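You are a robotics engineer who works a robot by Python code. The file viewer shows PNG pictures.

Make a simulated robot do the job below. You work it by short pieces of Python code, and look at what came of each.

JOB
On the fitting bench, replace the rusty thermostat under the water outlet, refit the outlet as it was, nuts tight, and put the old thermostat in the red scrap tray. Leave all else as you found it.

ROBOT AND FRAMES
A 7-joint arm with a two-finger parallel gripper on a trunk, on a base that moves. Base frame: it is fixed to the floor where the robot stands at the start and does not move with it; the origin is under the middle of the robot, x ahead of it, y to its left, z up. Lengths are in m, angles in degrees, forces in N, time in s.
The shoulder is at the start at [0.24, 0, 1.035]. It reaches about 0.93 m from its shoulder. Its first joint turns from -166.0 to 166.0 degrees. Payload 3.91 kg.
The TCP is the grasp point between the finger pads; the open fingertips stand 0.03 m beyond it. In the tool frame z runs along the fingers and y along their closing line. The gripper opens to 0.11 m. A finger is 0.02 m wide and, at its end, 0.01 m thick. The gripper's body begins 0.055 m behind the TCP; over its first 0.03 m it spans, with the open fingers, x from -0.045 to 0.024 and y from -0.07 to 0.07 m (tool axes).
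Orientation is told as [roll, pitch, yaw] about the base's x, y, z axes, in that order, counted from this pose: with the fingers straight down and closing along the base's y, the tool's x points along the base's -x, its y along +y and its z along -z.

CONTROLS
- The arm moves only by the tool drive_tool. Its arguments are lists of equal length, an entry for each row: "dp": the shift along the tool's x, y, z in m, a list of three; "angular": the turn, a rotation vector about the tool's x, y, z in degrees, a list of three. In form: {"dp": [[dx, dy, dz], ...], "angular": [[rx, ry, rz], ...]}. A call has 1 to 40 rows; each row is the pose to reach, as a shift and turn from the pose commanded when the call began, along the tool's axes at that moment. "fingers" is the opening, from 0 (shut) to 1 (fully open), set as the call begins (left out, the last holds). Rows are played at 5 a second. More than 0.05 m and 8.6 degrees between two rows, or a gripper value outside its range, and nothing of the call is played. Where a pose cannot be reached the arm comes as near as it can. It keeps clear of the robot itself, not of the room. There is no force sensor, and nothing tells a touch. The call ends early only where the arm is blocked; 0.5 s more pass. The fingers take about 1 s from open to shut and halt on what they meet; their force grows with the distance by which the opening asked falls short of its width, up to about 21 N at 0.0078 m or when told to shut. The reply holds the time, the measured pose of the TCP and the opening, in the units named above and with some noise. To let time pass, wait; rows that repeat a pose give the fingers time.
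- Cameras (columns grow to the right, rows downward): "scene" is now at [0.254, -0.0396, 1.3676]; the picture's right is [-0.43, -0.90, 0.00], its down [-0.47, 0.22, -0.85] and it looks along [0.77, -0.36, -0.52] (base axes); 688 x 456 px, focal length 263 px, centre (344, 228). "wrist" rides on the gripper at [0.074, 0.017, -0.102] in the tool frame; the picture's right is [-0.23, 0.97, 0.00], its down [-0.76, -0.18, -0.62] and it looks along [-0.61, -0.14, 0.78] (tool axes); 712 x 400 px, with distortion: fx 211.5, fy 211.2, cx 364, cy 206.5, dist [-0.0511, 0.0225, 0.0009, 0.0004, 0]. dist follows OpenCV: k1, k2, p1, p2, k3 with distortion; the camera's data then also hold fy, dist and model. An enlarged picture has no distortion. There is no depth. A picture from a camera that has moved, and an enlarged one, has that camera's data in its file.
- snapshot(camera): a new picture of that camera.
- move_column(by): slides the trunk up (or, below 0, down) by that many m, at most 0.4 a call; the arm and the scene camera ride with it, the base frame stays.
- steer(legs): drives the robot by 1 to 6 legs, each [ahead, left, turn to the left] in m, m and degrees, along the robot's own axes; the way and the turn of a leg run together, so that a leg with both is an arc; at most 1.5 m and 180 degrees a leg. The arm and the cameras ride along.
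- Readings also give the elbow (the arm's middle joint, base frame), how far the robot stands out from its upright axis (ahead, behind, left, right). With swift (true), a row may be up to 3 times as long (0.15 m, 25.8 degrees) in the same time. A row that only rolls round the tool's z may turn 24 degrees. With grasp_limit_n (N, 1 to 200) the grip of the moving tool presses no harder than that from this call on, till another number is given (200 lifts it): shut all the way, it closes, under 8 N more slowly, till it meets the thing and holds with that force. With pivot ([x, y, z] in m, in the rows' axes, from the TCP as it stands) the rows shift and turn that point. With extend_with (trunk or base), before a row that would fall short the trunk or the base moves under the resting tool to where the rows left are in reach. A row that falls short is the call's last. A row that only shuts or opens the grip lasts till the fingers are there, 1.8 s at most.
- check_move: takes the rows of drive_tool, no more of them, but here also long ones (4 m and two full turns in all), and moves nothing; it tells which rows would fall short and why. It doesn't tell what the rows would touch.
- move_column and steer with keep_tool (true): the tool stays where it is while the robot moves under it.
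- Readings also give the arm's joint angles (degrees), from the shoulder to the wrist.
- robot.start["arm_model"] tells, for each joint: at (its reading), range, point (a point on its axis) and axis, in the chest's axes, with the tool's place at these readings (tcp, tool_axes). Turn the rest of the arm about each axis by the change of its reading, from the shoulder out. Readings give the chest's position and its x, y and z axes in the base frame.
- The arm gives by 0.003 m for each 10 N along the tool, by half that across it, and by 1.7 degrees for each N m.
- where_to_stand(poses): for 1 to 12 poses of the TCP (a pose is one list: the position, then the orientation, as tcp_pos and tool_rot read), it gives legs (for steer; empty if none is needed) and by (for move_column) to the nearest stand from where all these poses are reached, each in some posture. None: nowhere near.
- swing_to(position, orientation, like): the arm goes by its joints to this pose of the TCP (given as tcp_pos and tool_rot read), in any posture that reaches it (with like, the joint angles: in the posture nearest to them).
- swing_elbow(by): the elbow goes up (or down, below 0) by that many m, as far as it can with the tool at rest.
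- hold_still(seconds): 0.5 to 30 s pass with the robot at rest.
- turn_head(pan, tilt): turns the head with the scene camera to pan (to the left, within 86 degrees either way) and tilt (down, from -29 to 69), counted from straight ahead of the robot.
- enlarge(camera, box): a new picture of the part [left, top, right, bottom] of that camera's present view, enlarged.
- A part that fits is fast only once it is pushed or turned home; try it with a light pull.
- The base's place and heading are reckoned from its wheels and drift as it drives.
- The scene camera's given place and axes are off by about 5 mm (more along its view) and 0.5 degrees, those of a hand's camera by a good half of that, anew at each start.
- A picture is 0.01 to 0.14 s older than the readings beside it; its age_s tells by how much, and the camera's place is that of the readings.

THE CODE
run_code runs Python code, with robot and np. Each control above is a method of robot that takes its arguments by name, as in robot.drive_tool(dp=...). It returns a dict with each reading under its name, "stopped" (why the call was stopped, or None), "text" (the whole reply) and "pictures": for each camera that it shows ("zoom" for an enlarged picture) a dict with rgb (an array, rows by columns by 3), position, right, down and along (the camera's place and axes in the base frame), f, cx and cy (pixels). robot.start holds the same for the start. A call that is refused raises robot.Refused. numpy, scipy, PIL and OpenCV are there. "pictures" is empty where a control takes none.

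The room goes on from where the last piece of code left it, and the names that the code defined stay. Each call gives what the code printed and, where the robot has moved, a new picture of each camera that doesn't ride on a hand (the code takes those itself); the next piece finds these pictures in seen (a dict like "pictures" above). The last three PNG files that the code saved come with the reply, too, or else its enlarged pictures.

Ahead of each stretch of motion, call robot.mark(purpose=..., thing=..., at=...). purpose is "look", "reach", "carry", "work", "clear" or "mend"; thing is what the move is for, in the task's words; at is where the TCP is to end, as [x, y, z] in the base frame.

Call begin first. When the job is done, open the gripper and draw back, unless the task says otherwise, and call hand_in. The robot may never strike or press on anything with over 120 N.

Request:
begin()

```text
The code runs in /workdir/runs/start0.
clock: 0.0
tcp_pos: [0.4633, -0.2476, 1.0683]
tool_rot: [0.0, 0.0, 0.0]
grip_width: 0.1099
joint angles: [-16.3, 103.8, 56.9, 122.3, 59.1, 108.7, 64.6]
elbow: [0.5765, 0.0636, 1.1411]
trunk travel left (down, up): [-0.55, 0.132]
robot x, y, heading: [-0.001, -0.0019, -0.1]
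stands out: [0.654, 0.34, 0.34, 0.34]
chest position: [0.139, -0.0006, 1.0348]
chest axes: [[1.0, 0.0, 0.0], [0.0, 1.0, 0.0], [0.0, 0.0, 1.0]]
head pan, tilt: [-25.3, 31.4]
at 0 s; pictures: scene
```

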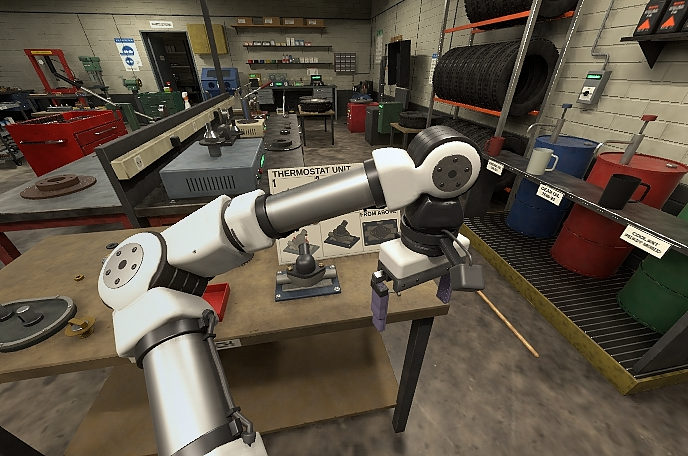

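```python
import json
print({k:v for k,v in robot.start.items() if k not in('pictures','text')})
p=robot.start['pictures']['scene']
print({k:v for k,v in p.items() if k!='rgb'})
from PIL import Image
def save(pic,name):
    Image.fromarray(np.asarray(pic['rgb']).astype(np.uint8)).save(name)
z=robot.enlarge(camera='scene',box=[250,150,420,310]); save(z['pictures']['zoom'],'a.png')
print({k:v for k,v in z['pictures']['zoom'].items() if k!='rgb'}, z['pictures']['zoom']['rgb'].shape)
z=robot.enlarge(camera='scene',box=[0,230,240,390]); save(z['pictures']['zoom'],'b.png')
z=robot.snapshot(camera='wrist'); save(z['pictures']['wrist'],'c.png')
print({k:v for k,v in z['pictures']['wrist'].items() if k!='rgb'})
```

```text
{'stopped': None, 'clock': 0.0, 'tcp_pos': [0.4633, -0.2476, 1.0683], 'tool_rot': [0.0, 0.0, 0.0], 'grip_width': 0.1099, 'joint angles': [-16.3, 103.8, 56.9, 122.3, 59.1, 108.7, 64.6], 'elbow': [0.5765, 0.0636, 1.1411], 'trunk travel left (down, up)': [-0.55, 0.132], 'robot x, y, heading': [-0.001, -0.0019, -0.1], 'stands out': [0.654, 0.34, 0.34, 0.34], 'chest position': [0.139, -0.0006, 1.0348], 'chest axes': [[1.0, 0.0, 0.0], [0.0, 1.0, 0.0], [0.0, 0.0, 1.0]], 'head pan, tilt': [-25.3, 31.4], 'arm_model': {'at': [-16.26, 103.83, 56.86, 122.31, 59.14, 108.7, 64.59], 'range': [[-164.0, 164.0], [-66.0, 124.0], [-147.0, 147.0], [2.0, 147.0], [-164.0, 164.0], [-115.0, 115.0], [-172.0, 172.0]], 'point': [[0.1, 0.0, 0.1], [0.1, 0.0, 0.0], [0.2007, 0.0294, 0.0258], [0.4394, 0.0682, 0.1048], [0.4225, -0.0381, 0.1589], [0.3231, -0.2475, 0.2374], [0.3231, -0.2475, 0.1674]], 'axis': [[0.0, 0.0, -1.0], [0.2801, -0.96, 0.0], [0.9321, 0.2719, 0.2391], [0.3453, -0.4687, -0.8131], [-0.4061, -0.8557, 0.3207], [0.9034, -0.4288, 0.0], [-0.0001, -0.0001, -1.0]], 'slides': [False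, False, False, False, False, False, False], 'tcp': [0.323, -0.2476, 0.0324], 'tool_axes': [[-1.0, -0.0003, 0.0001], [-0.0003, 1.0, -0.0001], [-0.0001, -0.0001, -1.0]]}}
{'position': array([ 0.254 , -0.0396,  1.3676]), 'right': array([-0.4266, -0.9044,  0.    ]), 'down': array([-0.4709,  0.2221, -0.8538]), 'along': array([ 0.7722, -0.3642, -0.5206]), 'f': 263.3, 'cx': 344.0, 'cy': 228.0, 'age_s': 0.112}
{'position': array([ 0.254 , -0.0396,  1.3676]), 'right': array([-0.4266, -0.9044,  0.    ]), 'down': array([-0.4709,  0.2221, -0.8538]), 'along': array([ 0.7722, -0.3642, -0.5206]), 'f': 750.4, 'cx': 369.6, 'cy': 222.3, 'age_s': 0.112} (456, 688, 3)
{'position': array([ 0.3887, -0.2303,  1.1689]), 'right': array([2.265e-01, 9.740e-01, 7.000e-04]), 'down': array([ 0.7621, -0.1776,  0.6226]), 'along': array([ 0.6065, -0.1404, -0.7826]), 'f': 211.5, 'cx': 364.0, 'cy': 206.5, 'fy': 211.2, 'dist': array([-0.0511,  0.0225,  0.0009,  0.0004,  0.    ]), 'model': 'radial', 'age_s': 0.096}
at 0 s; pictures: a.png, b.png, c.png
```

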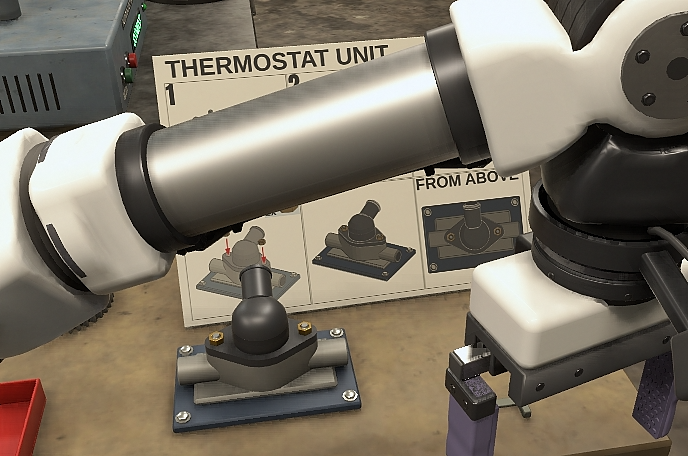

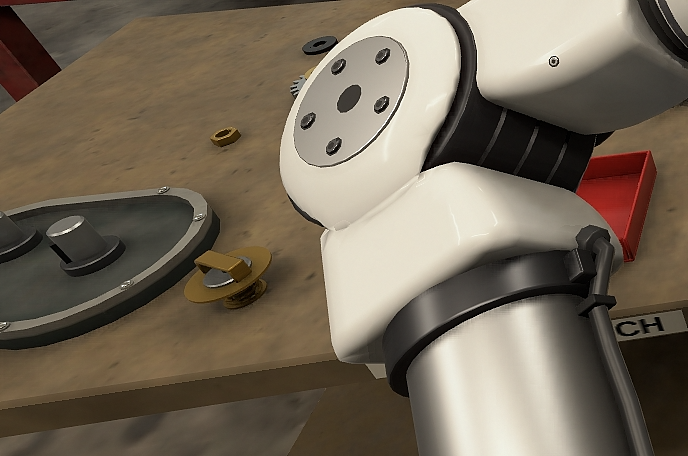

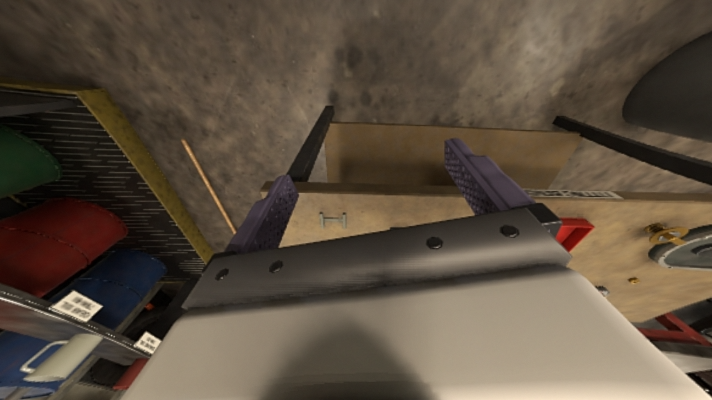

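```python
z=robot.enlarge(camera='scene',box=[265,240,355,305]); save(z['pictures']['zoom'],'a.png')
z=robot.enlarge(camera='wrist',box=[270,180,400,250]); save(z['pictures']['zoom'],'b.png')
z=robot.enlarge(camera='scene',box=[275,195,405,270]); save(z['pictures']['zoom'],'c.png')
```

```text
at 0 s; pictures: a.png, b.png, c.png
```

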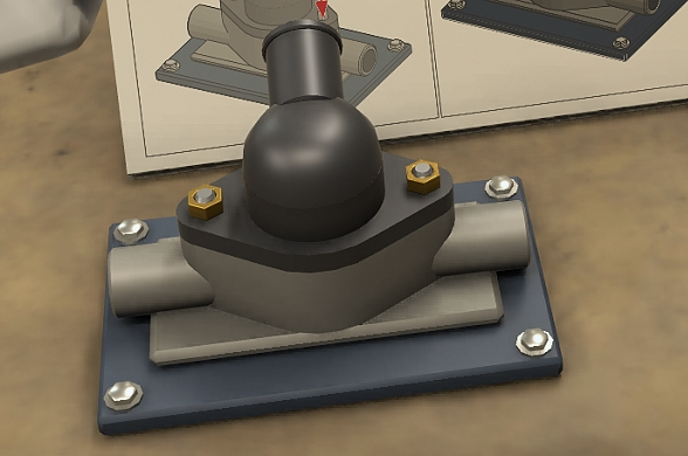

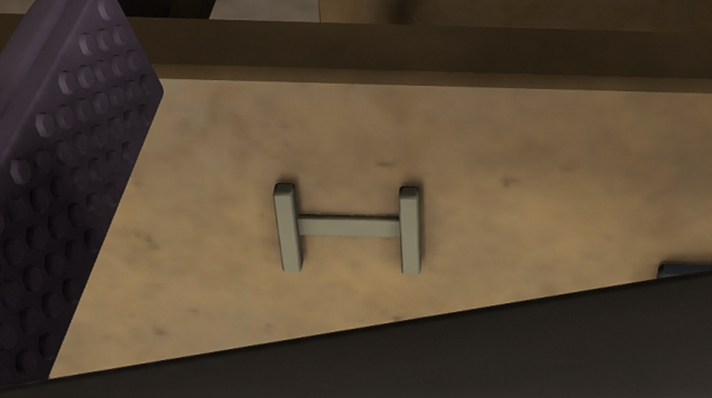

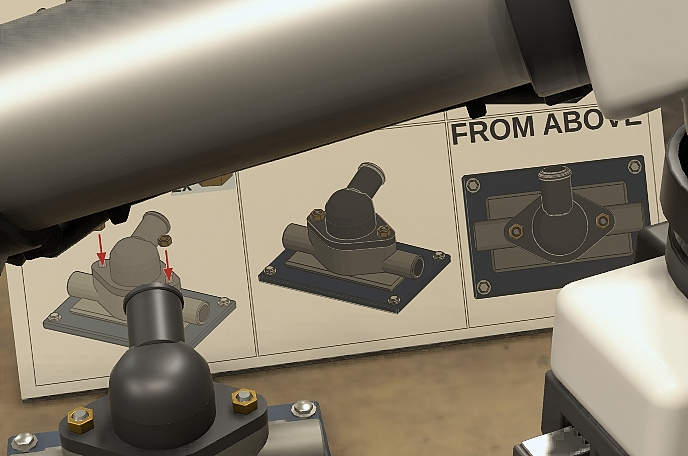

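```python
import cv2
from scipy.spatial.transform import Rotation as Rot
def ray(p,u,v):
    if 'dist' in p and p.get('dist') is not None and np.any(p['dist']):
        K=np.array([[p['f'],0,p['cx']],[0,p.get('fy',p['f']),p['cy']],[0,0,1]])
        x,y=cv2.undistortPoints(np.array([[[u,v]]],float),K,np.array(p['dist'],float))[0,0]
    else:
        x=(u-p['cx'])/p['f']; y=(v-p['cy'])/p.get('fy',p['f'])
    d=np.array(p['along'])+x*np.array(p['right'])+y*np.array(p['down'])
    return np.array(p['position'],float),d/np.linalg.norm(d)
def onz(p,u,v,z):
    o,d=ray(p,u,v); return o+d*(z-o[2])/d[2]
def tri(*obs):
    A=np.zeros((3,3));b=np.zeros(3);rs=[]
    for p,u,v in obs:
        o,d=ray(p,u,v);M=np.eye(3)-np.outer(d,d);A+=M;b+=M@o;rs.append((o,M))
    X=np.linalg.solve(A,b)
    return X,[round(float(np.linalg.norm(M@(X-o))),4) for o,M in rs]
def proj(p,X):
    X=np.atleast_2d(np.array(X,float))-np.array(p['position'])
    c=np.stack([X@np.array(p['right']),X@np.array(p['down']),X@np.array(p['along'])],1)
    if 'dist' in p and p.get('dist') is not None and np.any(p['dist']):
        K=np.array([[p['f'],0,p['cx']],[0,p.get('fy',p['f']),p['cy']],[0,0,1]])
        return cv2.projectPoints(c,np.zeros(3),np.zeros(3),K,np.array(p['dist'],float))[0][:,0]
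    return np.stack([p['cx']+p['f']*c[:,0]/c[:,2],p['cy']+p.get('fy',p['f'])*c[:,1]/c[:,2]],1)
def zoom(cam,box,name=None):
    z=robot.enlarge(camera=cam,box=[int(round(b)) for b in box])['pictures']['zoom']
    if name: save(z,name)
    return z
S0=robot.start['pictures']['scene']
W0=robot.snapshot(camera='wrist')['pictures']['wrist']
print(tri((S0,80,326),(W0,667,235)))
print(tri((S0,79,277),(W0,633,281)))
za=zoom('wrist',[520,170,712,330],'a.png')
zb=zoom('scene',[30,260,150,350],'b.png')
zc=zoom('scene',[170,250,280,360],'c.png')
```

```text
(array([0.87381903, 0.343174  , 0.85070145]), [0.0077, 0.0077])
(array([1.12170842, 0.42313881, 0.82834075]), [0.0089, 0.0089])
at 0 s; pictures: a.png, b.png, c.png
```

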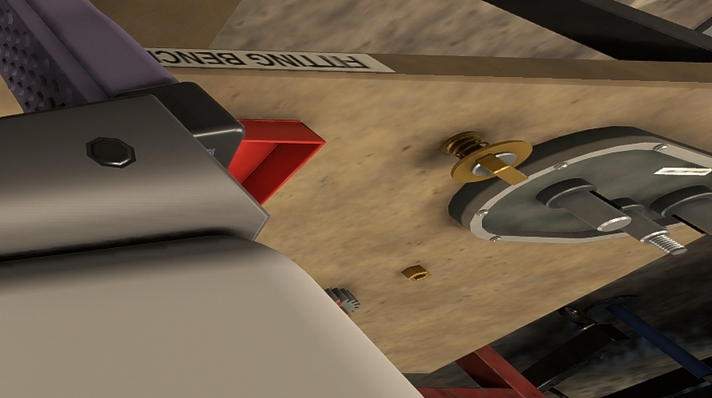

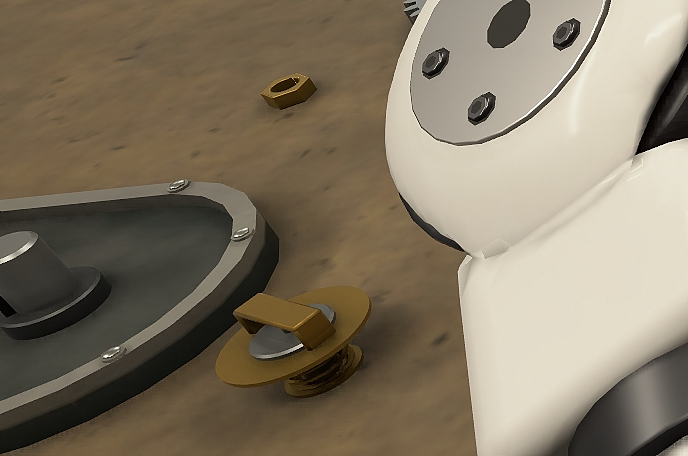

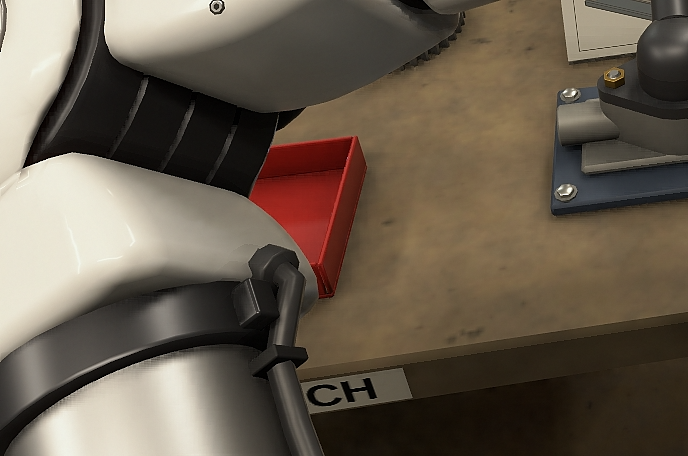

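```python
for z in (0.80,0.83):
    print('z',z)
    for n,(u,v) in dict(edgeL=(0,373),edgeR=(447,305),plateFL=(276,301),plateFR=(341,293),plateBR=(336,266),plateBL=(277,273),tray=(222,321),tray2=(229,285),thermo=(85,335),cardL=(279,265),cardR=(400,246)).items():
        print(n,onz(S0,u,v,z).round(3))
print(onz(W0,333,219,0.82),onz(W0,333,219,0.80))
print(robot.start['text'])
```

```text
z 0.8
edgeL [0.867 0.499 0.8  ]
edgeR [ 0.599 -0.521  0.8  ]
plateFL [ 0.817 -0.091  0.8  ]
plateFR [ 0.767 -0.272  0.8  ]
plateBR [ 0.886 -0.308  0.8  ]
plateBL [ 0.936 -0.121  0.8  ]
tray [0.809 0.052 0.8  ]
tray2 [0.943 0.024 0.8  ]
thermo [0.909 0.363 0.8  ]
cardL [ 0.973 -0.137  0.8  ]
cardR [ 0.891 -0.57   0.8  ]
z 0.83
edgeL [0.835 0.47  0.83 ]
edgeR [ 0.58  -0.495  0.83 ]
plateFL [ 0.788 -0.089  0.83 ]
plateFR [ 0.74  -0.259  0.83 ]
plateBR [ 0.853 -0.294  0.83 ]
plateBL [ 0.899 -0.117  0.83 ]
tray [0.779 0.048 0.83 ]
tray2 [0.907 0.021 0.83 ]
thermo [0.874 0.342 0.83 ]
cardL [ 0.935 -0.132  0.83 ]
cardR [ 0.857 -0.542  0.83 ]
[ 0.67799289 -0.36777639  0.82      ] [ 0.69457604 -0.37565695  0.8       ]
clock: 0.0
tcp_pos: [0.4633, -0.2476, 1.0683]
tool_rot: [0.0, 0.0, 0.0]
grip_width: 0.1099
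joint angles: [-16.3, 103.8, 56.9, 122.3, 59.1, 108.7, 64.6]
elbow: [0.5765, 0.0636, 1.1411]
trunk travel left (down, up): [-0.55, 0.132]
robot x, y, heading: [-0.001, -0.0019, -0.1]
stands out: [0.654, 0.34, 0.34, 0.34]
chest position: [0.139, -0.0006, 1.0348]
chest axes: [[1.0, 0.0, 0.0], [0.0, 1.0, 0.0], [0.0, 0.0, 1.0]]
head pan, tilt: [-25.3, 31.4]
at 0 s; pictures: none, as the robot has not moved
```

```python
robot.mark(purpose='look',thing='fitting bench',at=[0.4633,-0.2476,1.0683])
r=robot.turn_head(pan=10,tilt=33)
print(r['text'])
S1=r['pictures']['scene'] if r['pictures'] else robot.snapshot(camera='scene')['pictures']['scene']
print({k:v for k,v in S1.items() if k!='rgb'})
```

```text
clock: 1.4
tcp_pos: [0.4633, -0.2475, 1.0683]
tool_rot: [0.0, 0.0, 0.0]
grip_width: 0.1099
joint angles: [-16.3, 103.8, 56.9, 122.3, 59.1, 108.7, 64.6]
elbow: [0.5765, 0.0636, 1.1411]
trunk travel left (down, up): [-0.55, 0.132]
robot x, y, heading: [-0.001, -0.0019, -0.1]
stands out: [0.654, 0.34, 0.34, 0.34]
chest position: [0.139, -0.0006, 1.0348]
chest axes: [[1.0, 0.0, 0.0], [0.0, 1.0, 0.0], [0.0, 0.0, 1.0]]
head pan, tilt: [10.0, 32.9]
{'position': array([0.2607, 0.0159, 1.3651]), 'right': array([ 0.1733, -0.9849,  0.    ]), 'down': array([-0.5356, -0.0942, -0.8392]), 'along': array([ 0.8265,  0.1454, -0.5439]), 'f': 263.3, 'cx': 344.0, 'cy': 228.0, 'age_s': 0.09}
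at 1 s; pictures: scene
```

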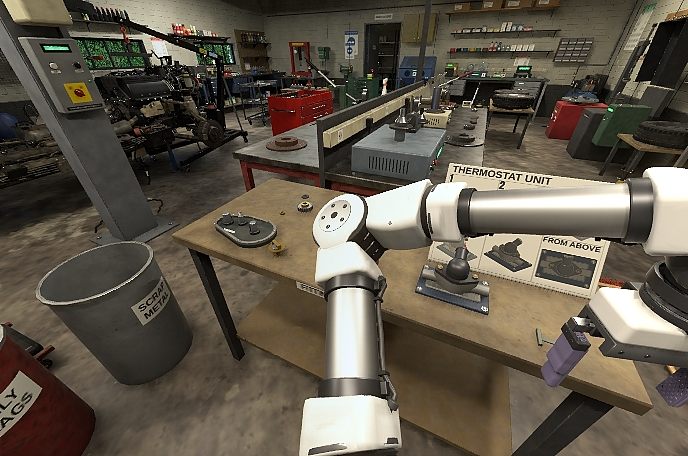

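```python
za=zoom('scene',[200,180,335,270],'a.png')
zb=zoom('scene',[430,150,620,300],'b.png')
zc=zoom('scene',[400,240,570,360],'c.png')
```

```text
at 1 s; pictures: a.png, b.png, c.png
```

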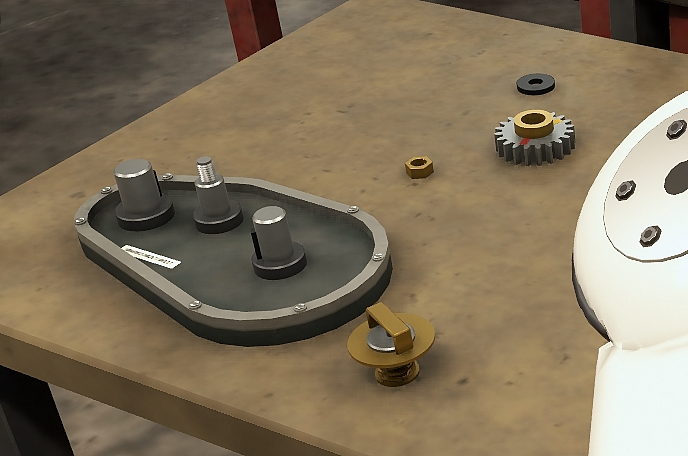

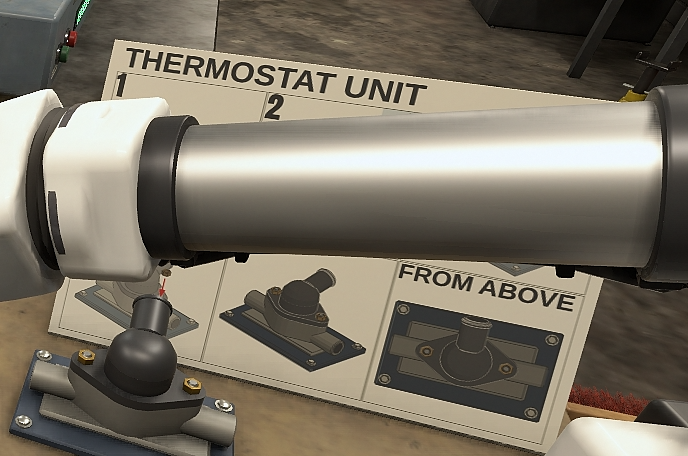

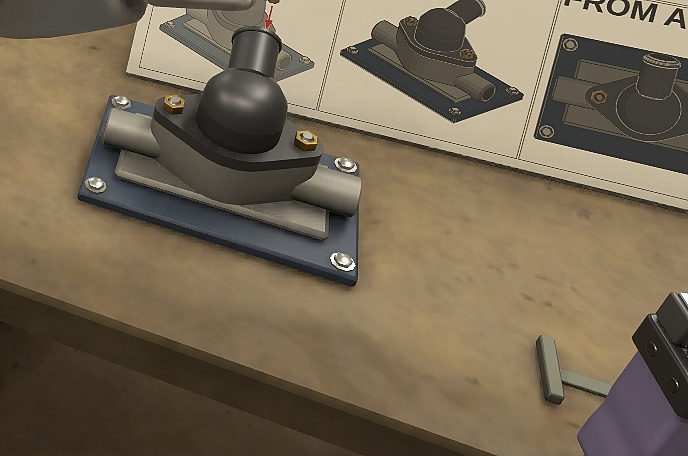

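```python
zw=zoom('wrist',[270,180,400,250])
print(tri((zc,544,338),(zw,411,270)))
print(tri((zc,554,397),(zw,409,190)))
AM=robot.start['arm_model']
Q0=np.array(AM['at']);PTS=np.array(AM['point']);AX=np.array(AM['axis']);AX/=np.linalg.norm(AX,axis=1)[:,None]
RNG=np.array(AM['range'])
def fk(q):
    R=np.eye(3);t=np.zeros(3);pts=[]
    for i in range(7):
        pts.append(R@PTS[i]+t)
        Ri=Rot.from_rotvec(AX[i]*np.radians(q[i]-Q0[i])).as_matrix()
        ti=PTS[i]-Ri@PTS[i]
        t=R@ti+t;R=R@Ri
    return R@np.array(AM['tcp'])+t,R@np.array(AM['tool_axes']).T,np.array(pts)
print(fk(Q0))
print(fk(np.zeros(7)))
RT0=np.diag([-1.,1,-1])
def rmat(rpy): return Rot.from_euler('xyz',rpy,degrees=True).as_matrix()@RT0
for z in (0.82,):
  for n,(u,v) in dict(edgeL=(173,235),edgeR=(652,407)).items(): print(n,onz(S1,u,v,z).round(3))
```

```text
(array([ 0.69116777, -0.34184574,  0.85414741]), [0.0087, 0.0087])
(array([ 0.64699133, -0.32835041,  0.85973566]), [0.0084, 0.0084])
(array([ 0.323 , -0.2476,  0.0324]), array([[-1.e+00, -3.e-04, -1.e-04],
       [-3.e-04,  1.e+00, -1.e-04],
       [ 1.e-04, -1.e-04, -1.e+00]]), array([[ 0.1   ,  0.    ,  0.1   ],
       [ 0.1   ,  0.    ,  0.    ],
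       [ 0.2007,  0.0294,  0.0258],
       [ 0.4394,  0.0682,  0.1048],
       [ 0.4225, -0.0381,  0.1589],
       [ 0.3231, -0.2475,  0.2374],
       [ 0.3231, -0.2475,  0.1674]]))
(array([ 9.99893457e-02, -1.12394418e-04, -9.24874922e-01]), array([[-1.00000005e+00,  1.24930538e-05,  7.77600897e-05],
       [ 1.24804828e-05,  1.00000005e+00, -3.30206239e-05],
       [-7.77905049e-05, -3.30496539e-05, -1.00000001e+00]]), array([[ 1.00000000e-01,  0.00000000e+00,  1.00000000e-01],
       [ 1.00000000e-01,  0.00000000e+00,  0.00000000e+00],
       [ 9.99755839e-02,  1.79270669e-05, -1.08030038e-01],
       [ 1.35337080e-01,  3.15857418e-06, -3.59969900e-01],
       [ 1.00038632e-01, -3.37432872e-06, -4.75148586e-01],
       [ 1.00050606e-01, -1.58301367e-05, -7.19874902e-01],
       [ 1.00065375e-01, -2.14636679e-05, -7.89874900e-01]]))
edgeL [0.934 0.769 0.82 ]
edgeR [ 0.586 -0.508  0.82 ]
at 1 s; pictures: 018_zoom.png
```

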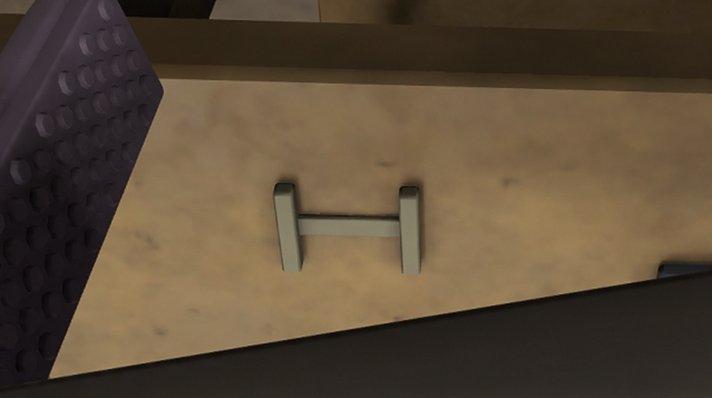

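```python
robot.mark(purpose='reach',thing='thermostat unit on the fitting bench',at=[0.555,-0.275,1.068])
r=robot.steer(legs=[[0.155,0.10,-15.1]])
print(r['text'])
r=robot.turn_head(pan=-8,tilt=42)
print(r['text'])
S2=r['pictures']['scene']
```

```text
clock: 3.2
tcp_pos: [0.5522, -0.278, 1.0679]
tool_rot: [0.0, -0.1, -14.6]
grip_width: 0.1099
joint angles: [-16.3, 103.8, 56.9, 122.3, 59.1, 108.7, 64.6]
elbow: [0.7459, -0.0022, 1.1397]
trunk travel left (down, up): [-0.55, 0.132]
robot x, y, heading: [0.1687, 0.0833, -14.4]
stands out: [0.654, 0.34, 0.34, 0.34]
chest position: [0.303, 0.0425, 1.0339]
chest axes: [[0.9676, -0.2526, -0.0003], [0.2526, 0.9676, 0.0], [0.0003, -0.0001, 1.0]]
head pan, tilt: [10.0, 32.9]
clock: 4.4
tcp_pos: [0.5525, -0.2778, 1.0681]
tool_rot: [0.0, -0.1, -14.6]
grip_width: 0.1099
joint angles: [-16.3, 103.8, 56.9, 122.3, 59.1, 108.7, 64.6]
elbow: [0.7459, -0.0022, 1.1397]
trunk travel left (down, up): [-0.55, 0.132]
robot x, y, heading: [0.1681, 0.0785, -14.9]
stands out: [0.654, 0.34, 0.34, 0.34]
chest position: [0.3033, 0.0428, 1.034]
chest axes: [[0.9675, -0.2529, 0.0], [0.2529, 0.9675, 0.0], [0.0, 0.0, 1.0]]
head pan, tilt: [-7.9, 42.0]
Traceback (most recent call last):
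  File "code8", line 6, in <module>
    S2=r['pictures']['scene']
       ~~~~~~~~~~~~~^^^^^^^^^
KeyError: 'scene'
at 4 s; pictures: scene
```

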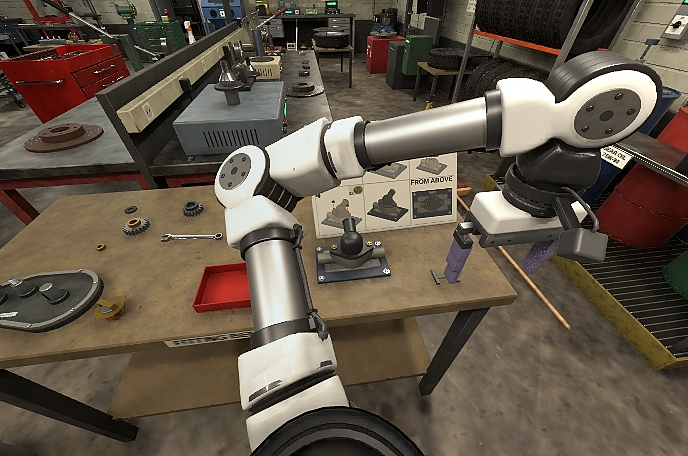

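```python
S2=seen['scene']
za=zoom('scene',[150,205,260,275],'a.png')
zb=zoom('scene',[305,145,465,245],'b.png')
zc=zoom('scene',[308,210,400,290],'c.png')
```

```text
at 4 s; pictures: a.png, b.png, c.png
```

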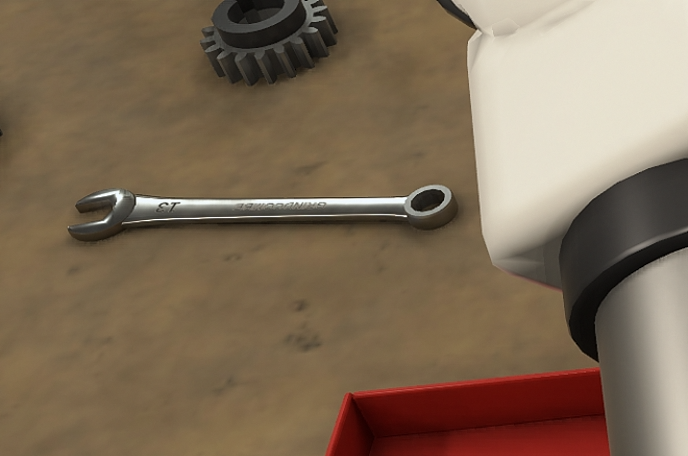

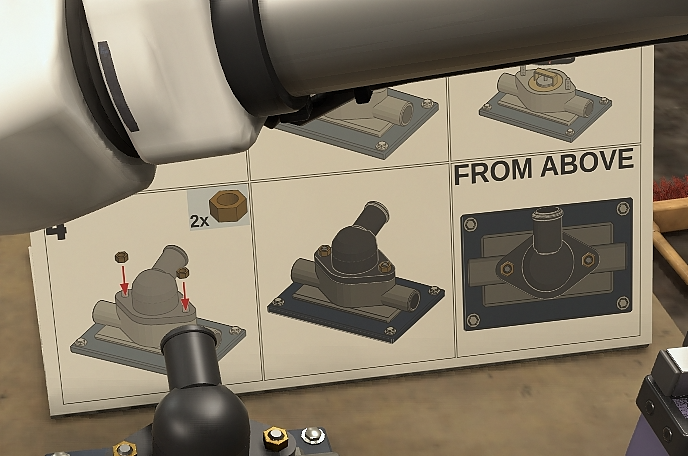

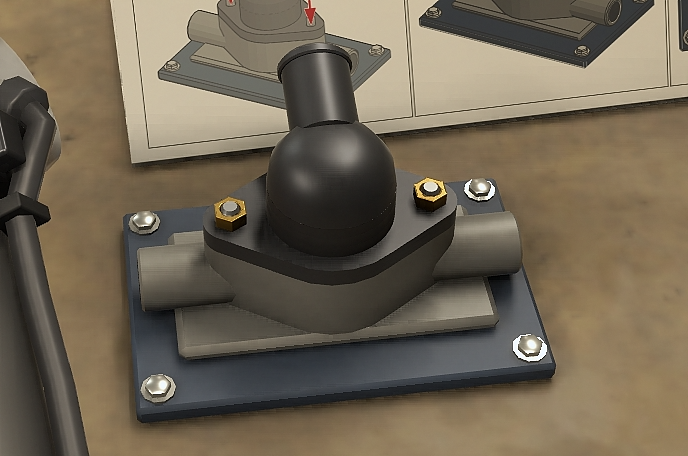

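```python
Z2=zc
W2=robot.snapshot(camera='wrist')['pictures']['wrist']; save(W2,'a.png')
print({k:v for k,v in Z2.items() if k!='rgb'})
for z in (0.89,0.90,0.91):
    a=onz(Z2,230,208,z);b=onz(Z2,430,188,z);print(z,a.round(4),b.round(4),np.linalg.norm(a-b))
print(tri((S1,443,266.5),(Z2,230,208)))
print(tri((S1,477,275.5),(Z2,430,188)))
for n,(u,v) in dict(FL=(139,420),FR=(554,378)).items(): print(n,onz(Z2,u,v,0.85))
zb=zoom('scene',[325,225,380,262],'b.png')
```

```text
{'position': array([0.4116, 0.0021, 1.3511]), 'right': array([-0.3839, -0.9234,  0.    ]), 'down': array([-0.6173,  0.2566, -0.7437]), 'along': array([ 0.6867, -0.2855, -0.6685]), 'f': 1500.8, 'cx': 287.0, 'cy': 102.6, 'age_s': 0.094}
0.89 [ 0.8325 -0.1466  0.89  ] [ 0.8105 -0.2307  0.89  ] 0.08693998908446678
0.9 [ 0.8234 -0.1434  0.9   ] [ 0.8019 -0.2257  0.9   ] 0.0850544981045391
0.91 [ 0.8143 -0.1401  0.91  ] [ 0.7932 -0.2206  0.91  ] 0.08316900712461135
(array([ 0.8116023 , -0.14249714,  0.91320042]), [0.0033, 0.0033])
(array([ 0.79093908, -0.22140514,  0.91334061]), [0.0022, 0.0022])
FL [ 0.77205407 -0.08295898  0.85      ]
FR [ 0.72604482 -0.24857803  0.85      ]
at 4 s; pictures: a.png, b.png
```

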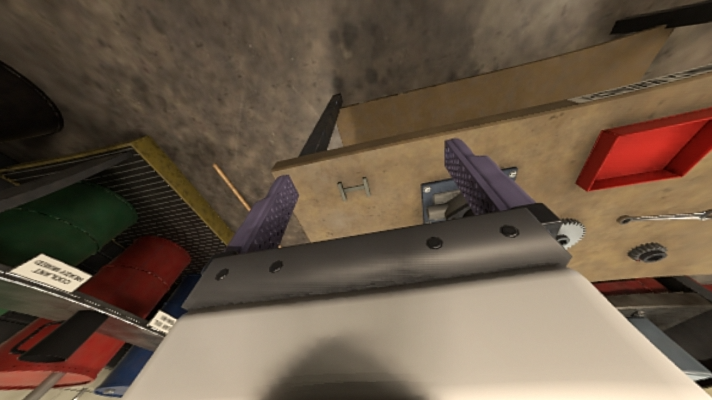

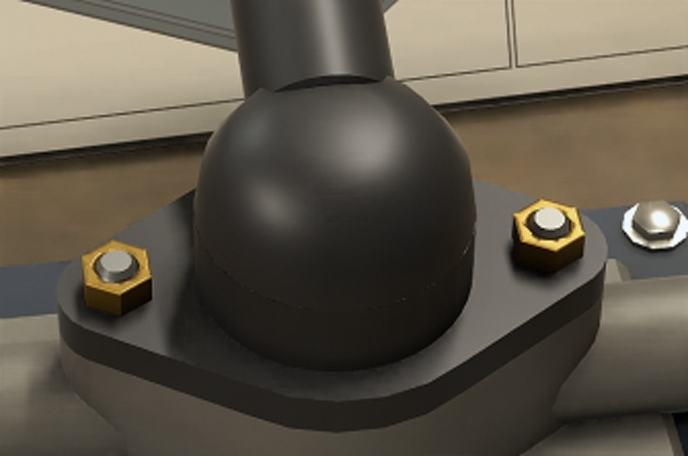

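```python
za=zoom('scene',[425,190,610,300],'a.png')
zb=zoom('wrist',[200,150,340,270],'b.png')
zc=zoom('wrist',[410,120,570,240],'c.png')
```

```text
at 4 s; pictures: a.png, b.png, c.png
```

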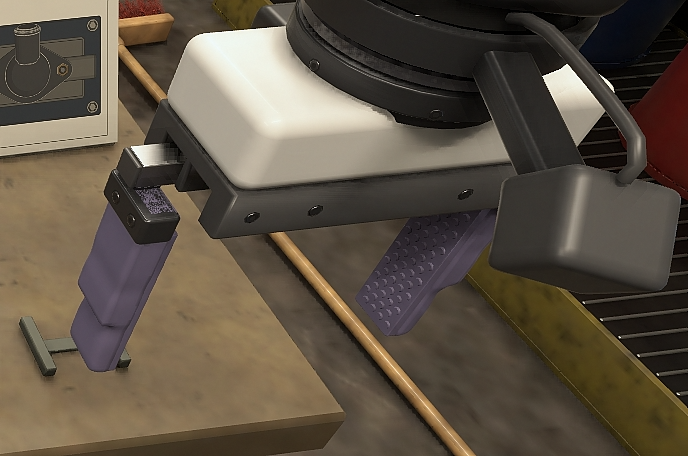

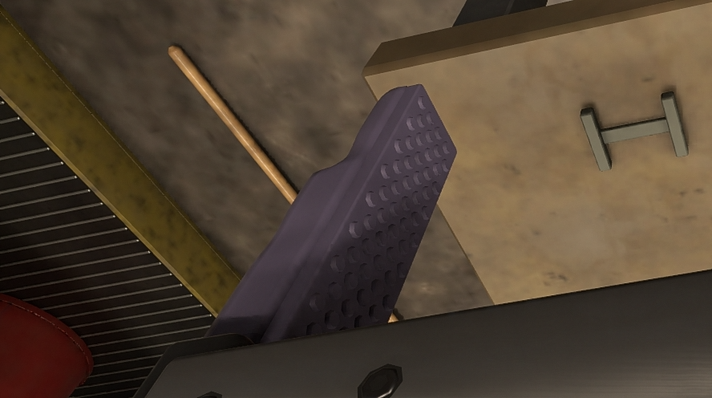

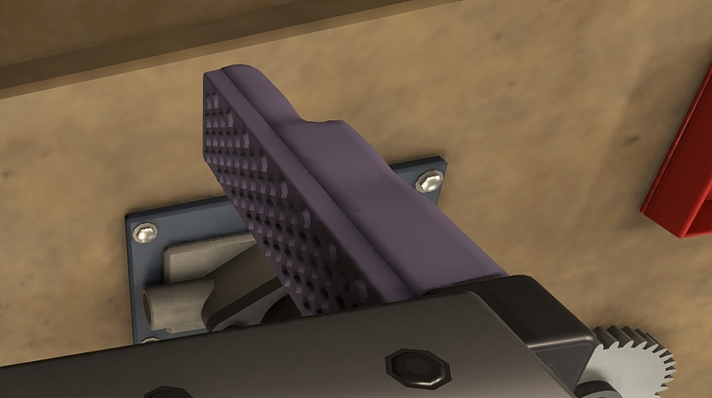

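```python
r=robot.snapshot(camera='wrist'); print(r['text'])
def state(r):
    return np.array(r['tcp_pos']),rmat(r['tool_rot'])
P,R=state(r)
def totool(p,P,R):
    q=dict(p); q['position']=R.T@(np.array(p['position'])-P)
    for k in('right','down','along'): q[k]=R.T@np.array(p[k])
    return q
tb=totool(zb,P,R);tc=totool(zc,P,R)
print({k:v for k,v in totool(r['pictures']['wrist'],P,R).items() if k!='rgb'})
def onplane(p,u,v,ax,val):
    o,d=ray(p,u,v); return o+d*(val-o[ax])/d[ax]
for uv in [(421,85),(456,152),(283,340),(388,320)]: print(onplane(tb,*uv,1,-0.055).round(4))
for uv in [(204,73),(204,157),(368,303),(303,316)]: print(onplane(tc,*uv,1,0.055).round(4))
for uv in [(222,68),(250,68),(302,121),(343,121),(400,178),(505,277)]: print(onplane(tc,*uv,0,0.010).round(4))
for uv in [(405,87),(385,92),(348,157),(315,173),(215,325)]: print(onplane(tb,*uv,0,0.010).round(4))
```

```text
taken
Traceback (most recent call last):
  File "code12", line 4, in <module>
    P,R=state(r)
        ~~~~~^^^
  File "code12", line 3, in state
    return np.array(r['tcp_pos']),rmat(r['tool_rot'])
                    ~^^^^^^^^^^^
KeyError: 'tcp_pos'
at 4 s; pictures: none, as the robot has not moved
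```

```python
print(r.keys())
P,R=np.array([0.5525,-0.2778,1.0681]),rmat([0,-0.1,-14.6])
tb=totool(zb,P,R);tc=totool(zc,P,R)
print({k:v for k,v in totool(r['pictures']['wrist'],P,R).items() if k!='rgb'})
print({k:v for k,v in totool(W0,np.array([0.4633,-0.2476,1.0683]),rmat([0,0,0])).items() if k!='rgb'})
def onplane(p,u,v,ax,val):
    o,d=ray(p,u,v); return o+d*(val-o[ax])/d[ax]
for uv in [(421,85),(456,152),(283,340),(388,320)]: print(onplane(tb,*uv,1,-0.055).round(4))
for uv in [(204,73),(204,157),(368,303),(303,316)]: print(onplane(tc,*uv,1,0.055).round(4))
for uv in [(222,68),(250,68),(302,121),(343,121),(400,178),(505,277)]: print(onplane(tc,*uv,0,0.010).round(4))
for uv in [(405,87),(385,92),(348,157),(315,173),(215,325)]: print(onplane(tb,*uv,0,0.010).round(4))
```

```text
dict_keys(['stopped', 'text', 'taken', 'pictures'])
Traceback (most recent call last):
  File "code13", line 3, in <module>
    tb=totool(zb,P,R);tc=totool(zc,P,R)
       ^^^^^^
NameError: name 'totool' is not defined
at 4 s; pictures: none, as the robot has not moved
```

```python
def totool(p,P,R):
    q=dict(p); q['position']=R.T@(np.array(p['position'])-P)
    for k in('right','down','along'): q[k]=R.T@np.array(p[k])
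    return q
print(r['taken'])
tb=totool(zb,P,R);tc=totool(zc,P,R)
print({k:v for k,v in totool(r['pictures']['wrist'],P,R).items() if k!='rgb'})
print({k:v for k,v in totool(W0,np.array([0.4633,-0.2476,1.0683]),rmat([0,0,0])).items() if k!='rgb'})
def onplane(p,u,v,ax,val):
    o,d=ray(p,u,v); return o+d*(val-o[ax])/d[ax]
for uv in [(421,85),(456,152),(283,340),(388,320)]: print(onplane(tb,*uv,1,-0.055).round(4))
for uv in [(204,73),(204,157),(368,303),(303,316)]: print(onplane(tc,*uv,1,0.055).round(4))
for uv in [(222,68),(250,68),(302,121),(343,121),(400,178),(505,277)]: print(onplane(tc,*uv,0,0.010).round(4))
for uv in [(405,87),(385,92),(348,157),(315,173),(215,325)]: print(onplane(tb,*uv,0,0.010).round(4))
```

```text
{'position': array([ 0.07407761,  0.01568983, -0.10032944]), 'right': array([-2.26486515e-01,  9.74043101e-01,  4.95294094e-04]), 'down': array([-0.76248711, -0.17698956, -0.62227016]), 'along': array([-0.60607866, -0.14134619,  0.782759  ]), 'f': 211.5, 'cx': 364.0, 'cy': 206.5, 'fy': 211.2, 'dist': array([-0.0511,  0.0225,  0.0009,  0.0004,  0.    ]), 'model': 'radial', 'age_s': 0.112}
{'position': array([ 0.0746,  0.0173, -0.1006]), 'right': array([-2.265e-01,  9.740e-01, -7.000e-04]), 'down': array([-0.7621, -0.1776, -0.6226]), 'along': array([-0.6065, -0.1404,  0.7826]), 'f': 211.5, 'cx': 364.0, 'cy': 206.5, 'fy': 211.2, 'dist': array([-0.0511,  0.0225,  0.0009,  0.0004,  0.    ]), 'model': 'radial', 'age_s': 0.096}
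[ 0.0118 -0.055   0.0329]
[-0.0071 -0.055   0.0329]
[ 0.0111 -0.055  -0.0379]
[-0.0075 -0.055  -0.0187]
[0.013  0.055  0.0317]
[-0.0057  0.055   0.0312]
[ 0.0096  0.055  -0.0355]
[-0.0065  0.055  -0.0199]
[0.01   0.0607 0.0386]
[0.01   0.0653 0.0359]
[0.01   0.0655 0.0107]
[0.01   0.0711 0.008 ]
[ 0.01    0.0706 -0.0114]
[ 0.01    0.0705 -0.0354]
[ 0.01   -0.0613  0.0374]
[ 0.01   -0.0662  0.0371]
[ 0.01   -0.0652  0.0111]
[ 0.01   -0.0709  0.0075]
[ 0.01   -0.0707 -0.0313]
at 4 s; pictures: none, as the robot has not moved
```

```python
for i in range(5):
    w=robot.snapshot(camera='wrist')['pictures']['wrist']; print(w['position'],w['right'],w['along'])
print(zb['position'],zc['position'])
c=robot.check_move(dp=[[0,0,0.01]],angular=[[0,0,0]]); print(c)
c=robot.where_to_stand(poses=[[0.81,-0.143,0.94,0,0,75],[0.79,-0.22,0.94,0,0,75],[0.86,0.34,0.9,0,0,0]]); print(c)
```

```text
[ 0.4846 -0.2439  1.1683] [ 4.647e-01  8.855e-01 -1.000e-04] [ 0.5522 -0.2899 -0.7817]
[ 0.4846 -0.2439  1.1683] [ 4.647e-01  8.855e-01 -1.000e-04] [ 0.5522 -0.2899 -0.7817]
[ 0.4846 -0.2439  1.1683] [ 4.647e-01  8.855e-01 -1.000e-04] [ 0.5522 -0.2899 -0.7817]
[ 0.4846 -0.2439  1.1683] [ 4.647e-01  8.855e-01 -1.000e-04] [ 0.5522 -0.2899 -0.7817]
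[ 0.4846 -0.2439  1.1683] [ 4.647e-01  8.855e-01 -1.000e-04] [ 0.5522 -0.2899 -0.7817]
[ 0.4846 -0.2439  1.1683] [ 0.4846 -0.2439  1.1683]
{'stopped': None, 'text': 'every row is in reach', 'every row is in reach': '', 'pictures': {}}
{'stopped': None, 'text': 'legs: []\nby: 0.0', 'legs': [], 'by': 0.0, 'pictures': {}}
at 4 s; pictures: scene
```

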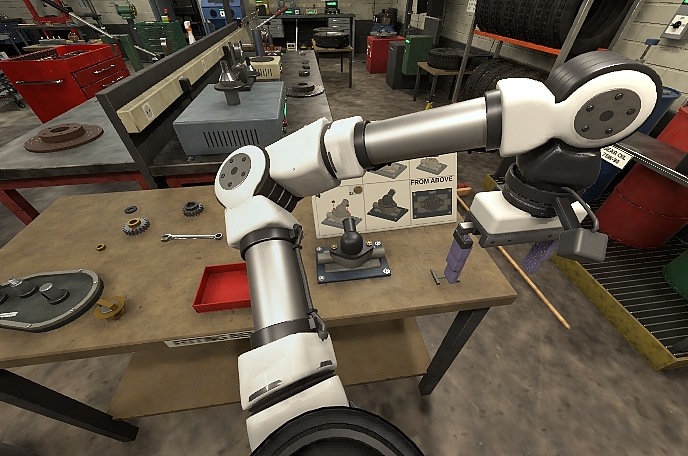

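```python
from scipy.spatial.transform import Slerp
from scipy.interpolate import PchipInterpolator, CubicSpline
print('card',onz(Z2,131,162,0.85),onz(Z2,687,99,0.85))
class C: pass
cmd=C(); cmd.P=np.array([0.5524,-0.2779,1.0680]); cmd.R=rmat([0,-0.05,-14.62]); cmd.f=1.0
LOG=[]
def rpy(R): return Rot.from_matrix(R@RT0).as_euler('xyz',degrees=True)
def rows_for(poses):
    dp=[(cmd.R.T@(np.array(P)-cmd.P)).tolist() for P,R in poses]
    an=[np.degrees(Rot.from_matrix(cmd.R.T@R).as_rotvec()).tolist() for P,R in poses]
    return dp,an
def play(poses,fingers=None,quiet=False,**kw):
    dp,an=rows_for(poses)
    if fingers is not None: kw['fingers']=float(fingers); cmd.f=float(fingers)
    r=robot.drive_tool(dp=dp,angular=an,**kw)
    cmd.P,cmd.R=np.array(poses[-1][0],float),poses[-1][1]
    cmd.last=r
    mP,mR=state(r)
    e=(mP-cmd.P)*1000; er=np.degrees(Rot.from_matrix(mR@cmd.R.T).as_rotvec())
    LOG.append((r['clock'],cmd.P.copy(),cmd.R.copy(),mP,mR,r['grip_width'],r['joint angles']))
    if not quiet or r['stopped']:
        print('t',r['clock'],'tcp',r['tcp_pos'],r['tool_rot'],'w',r['grip_width'],'err mm',e.round(1),'deg',er.round(2),'q',r['joint angles'],'STOP' if r['stopped'] else '',r['stopped'] or '')
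    return r
def path(wps,v=0.04,w=7.5,ease=True,nmin=2):
    # smooth path through waypoints (P,R) from the commanded pose
    Ps=[cmd.P]+[np.array(p,float) for p,_ in wps]; Rs=[cmd.R]+[R for _,R in wps]
    L=[max(np.linalg.norm(Ps[i+1]-Ps[i])/v,np.degrees(Rot.from_matrix(Rs[i].T@Rs[i+1]).magnitude())/w,1e-3) for i in range(len(wps))]
    s=np.r_[0,np.cumsum(L)]
    fp=PchipInterpolator(s,np.array(Ps)) if len(s)>2 else (lambda x: Ps[0]+np.outer(np.array(x)/s[-1],Ps[1]-Ps[0]))
    fr=Slerp(s,Rot.from_matrix(np.array(Rs)))
    n=max(nmin,int(np.ceil(s[-1]))+(2 if ease and s[-1]>2 else 0))
    while True:
        if ease and n>3:
            d=np.ones(n); d[0]=0.5; d[-1]=0.35; d[-2]=0.75
        else: d=np.ones(n)
        x=np.clip(np.cumsum(d)/d.sum()*s[-1],0,s[-1])
        PP=np.array(fp(x)); RR=fr(x).as_matrix()
        allP=np.vstack([cmd.P,PP]); allR=[cmd.R]+list(RR)
        if np.linalg.norm(np.diff(allP,axis=0),axis=1).max()<0.049 and max(np.degrees(Rot.from_matrix(allR[i].T@allR[i+1]).magnitude()) for i in range(n))<8.5: break
        n+=1
    return list(zip(PP,RR))
def check(poses):
    dp,an=rows_for(poses); return robot.check_move(dp=dp,angular=an)['text']
def Y(yaw): return rmat([0,0,yaw])
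def wsnap(name=None):
    w=robot.snapshot(camera='wrist')['pictures']['wrist']
    if name: save(w,name)
    return w
ps=path([([0.715,-0.275,1.04],Y(45))])
print(len(ps),check(ps))
robot.mark(purpose='reach',thing='right nut of the water outlet',at=[0.715,-0.275,1.04])
r=play(ps,fingers=0.4)
W3=wsnap('a.png'); st3=state(r)
```

```text
card [ 0.91574238 -0.12667724  0.85      ] [ 0.85193052 -0.39791672  0.85      ]
10 every row is in reach
t 7.3 tcp [0.7167, -0.2766, 1.0401] [0.1, 0.1, 45.2] w 0.0438 err mm [ 1.7 -1.6  0.1] deg [-0.    0.14  0.2 ] q [-30.2, 108.6, 71.1, 108.2, 65.8, 101.1, 36.7]
at 7 s; pictures: scene, a.png
```

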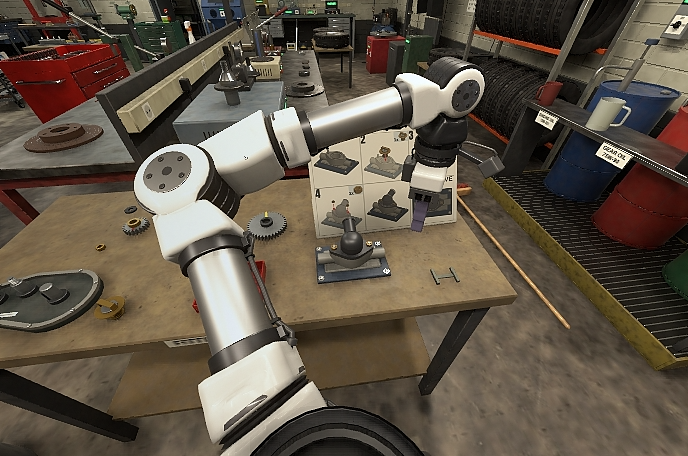

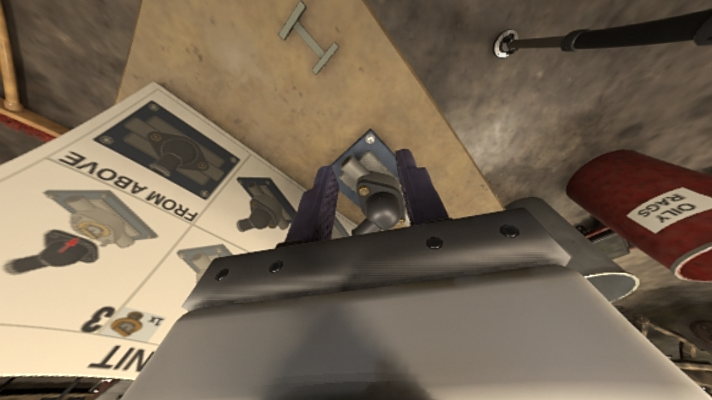

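```python
S3=seen['scene']
za=zoom('scene',[305,122,420,198],'a.png')
zb=zoom('wrist',[0,170,200,360]); Image.fromarray(zb['rgb'][::-1,::-1]).save('b.png')
Z3=zoom('wrist',[310,140,450,240],'c.png')
```

```text
at 7 s; pictures: a.png, b.png, c.png
```

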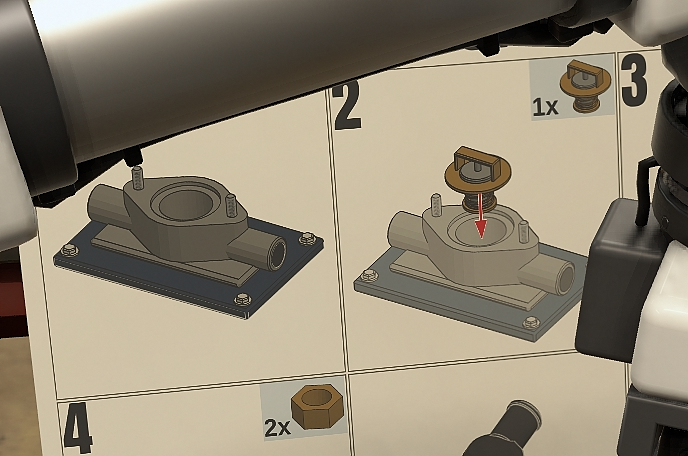

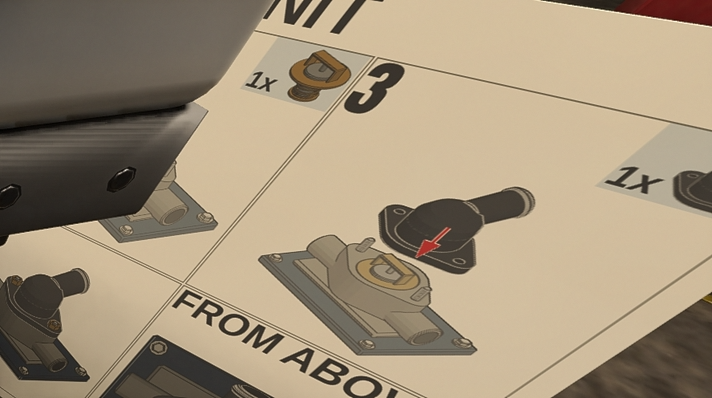

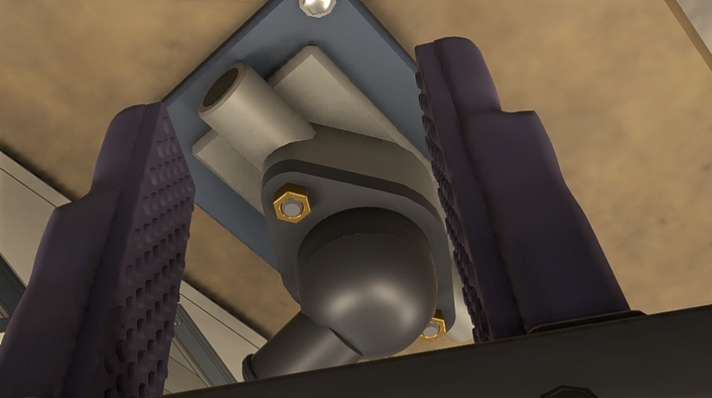

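```python
print(tri((Z3,292,208),(Z2,430,188)))
print(tri((Z3,431,329),(Z2,230,208)))
print(tri((Z3,317,3),(Z2,530,343)))
print({k:v for k,v in totool(W3,*st3).items() if k!='rgb'})
print(cmd.last['text'])
def fkw(r):
    p,R,_=fk(np.array(r['joint angles'])); A=np.array(r['chest axes']).T
    return np.array(r['chest position'])+A@p, A@R
p,R=fkw(cmd.last); print(p,rpy(R))
```

```text
(array([ 0.79678179, -0.22548801,  0.90015332]), [0.0039, 0.0039])
(array([ 0.82051031, -0.14445734,  0.8963524 ]), [0.0047, 0.0047])
(array([ 0.74263678, -0.24795934,  0.85201017]), [0.0019, 0.0019])
{'position': array([ 0.07351091,  0.01853475, -0.10123966]), 'right': array([-2.28538013e-01,  9.73462946e-01, -8.99866713e-04]), 'down': array([-0.76111589, -0.17919924, -0.62334306]), 'along': array([-0.60701147, -0.14178992,  0.78189548]), 'f': 211.5, 'cx': 364.0, 'cy': 206.5, 'fy': 211.2, 'dist': array([-0.0511,  0.0225,  0.0009,  0.0004,  0.    ]), 'model': 'radial', 'age_s': 0.115}
clock: 7.3
tcp_pos: [0.7167, -0.2766, 1.0401]
tool_rot: [0.1, 0.1, 45.2]
grip_width: 0.0438
joint angles: [-30.2, 108.6, 71.1, 108.2, 65.8, 101.1, 36.7]
elbow: [0.7333, 0.0768, 1.1631]
joints allow a turn about the tool's z of: [140.0, -210.0]
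trunk travel left (down, up): [-0.55, 0.132]
robot x, y, heading: [0.1681, 0.0785, -14.9]
stands out: [0.681, 0.34, 0.34, 0.34]
chest position: [0.3033, 0.0428, 1.034]
chest axes: [[0.9675, -0.2529, 0.0], [0.2529, 0.9675, 0.0], [0.0, 0.0, 1.0]]
head pan, tilt: [-7.9, 42.0]
[ 0.71581772 -0.27555185  1.03781433] [ 0.19196346  0.09632407 45.12732474]
at 7 s; pictures: none, as the robot has not moved
```

```python
ps=path([([0.775,-0.238,1.005],Y(68)),([0.796,-0.2265,0.968],Y(75))])
print(len(ps),check(ps))
robot.mark(purpose='reach',thing='right nut of the water outlet',at=[0.796,-0.2265,0.968])
r=play(ps,fingers=0.27)
W4=wsnap('a.png'); st4=state(r)
print({k:v for k,v in totool(W4,*st4).items() if k in('position','right','along')})
Z4=zoom('wrist',[305,120,425,220],'b.png')
zs=zoom('scene',[315,185,405,285],'c.png')
```

```text
7 every row is in reach
t 9.1 tcp [0.7971, -0.2279, 0.9658] [0.3, 0.2, 75.0] w 0.0297 err mm [ 1.1 -1.4 -2.2] deg [-0.12  0.34 -0.  ] q [-38.4, 104.8, 80.6, 106.6, 72.8, 94.4, 20.2]  
{'position': array([ 0.07437256,  0.01828268, -0.10204668]), 'right': array([-0.22663703,  0.9739503 ,  0.00190846]), 'along': array([-0.60734526, -0.14283685,  0.78154756])}
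at 9 s; pictures: scene, a.png, b.png, c.png
```

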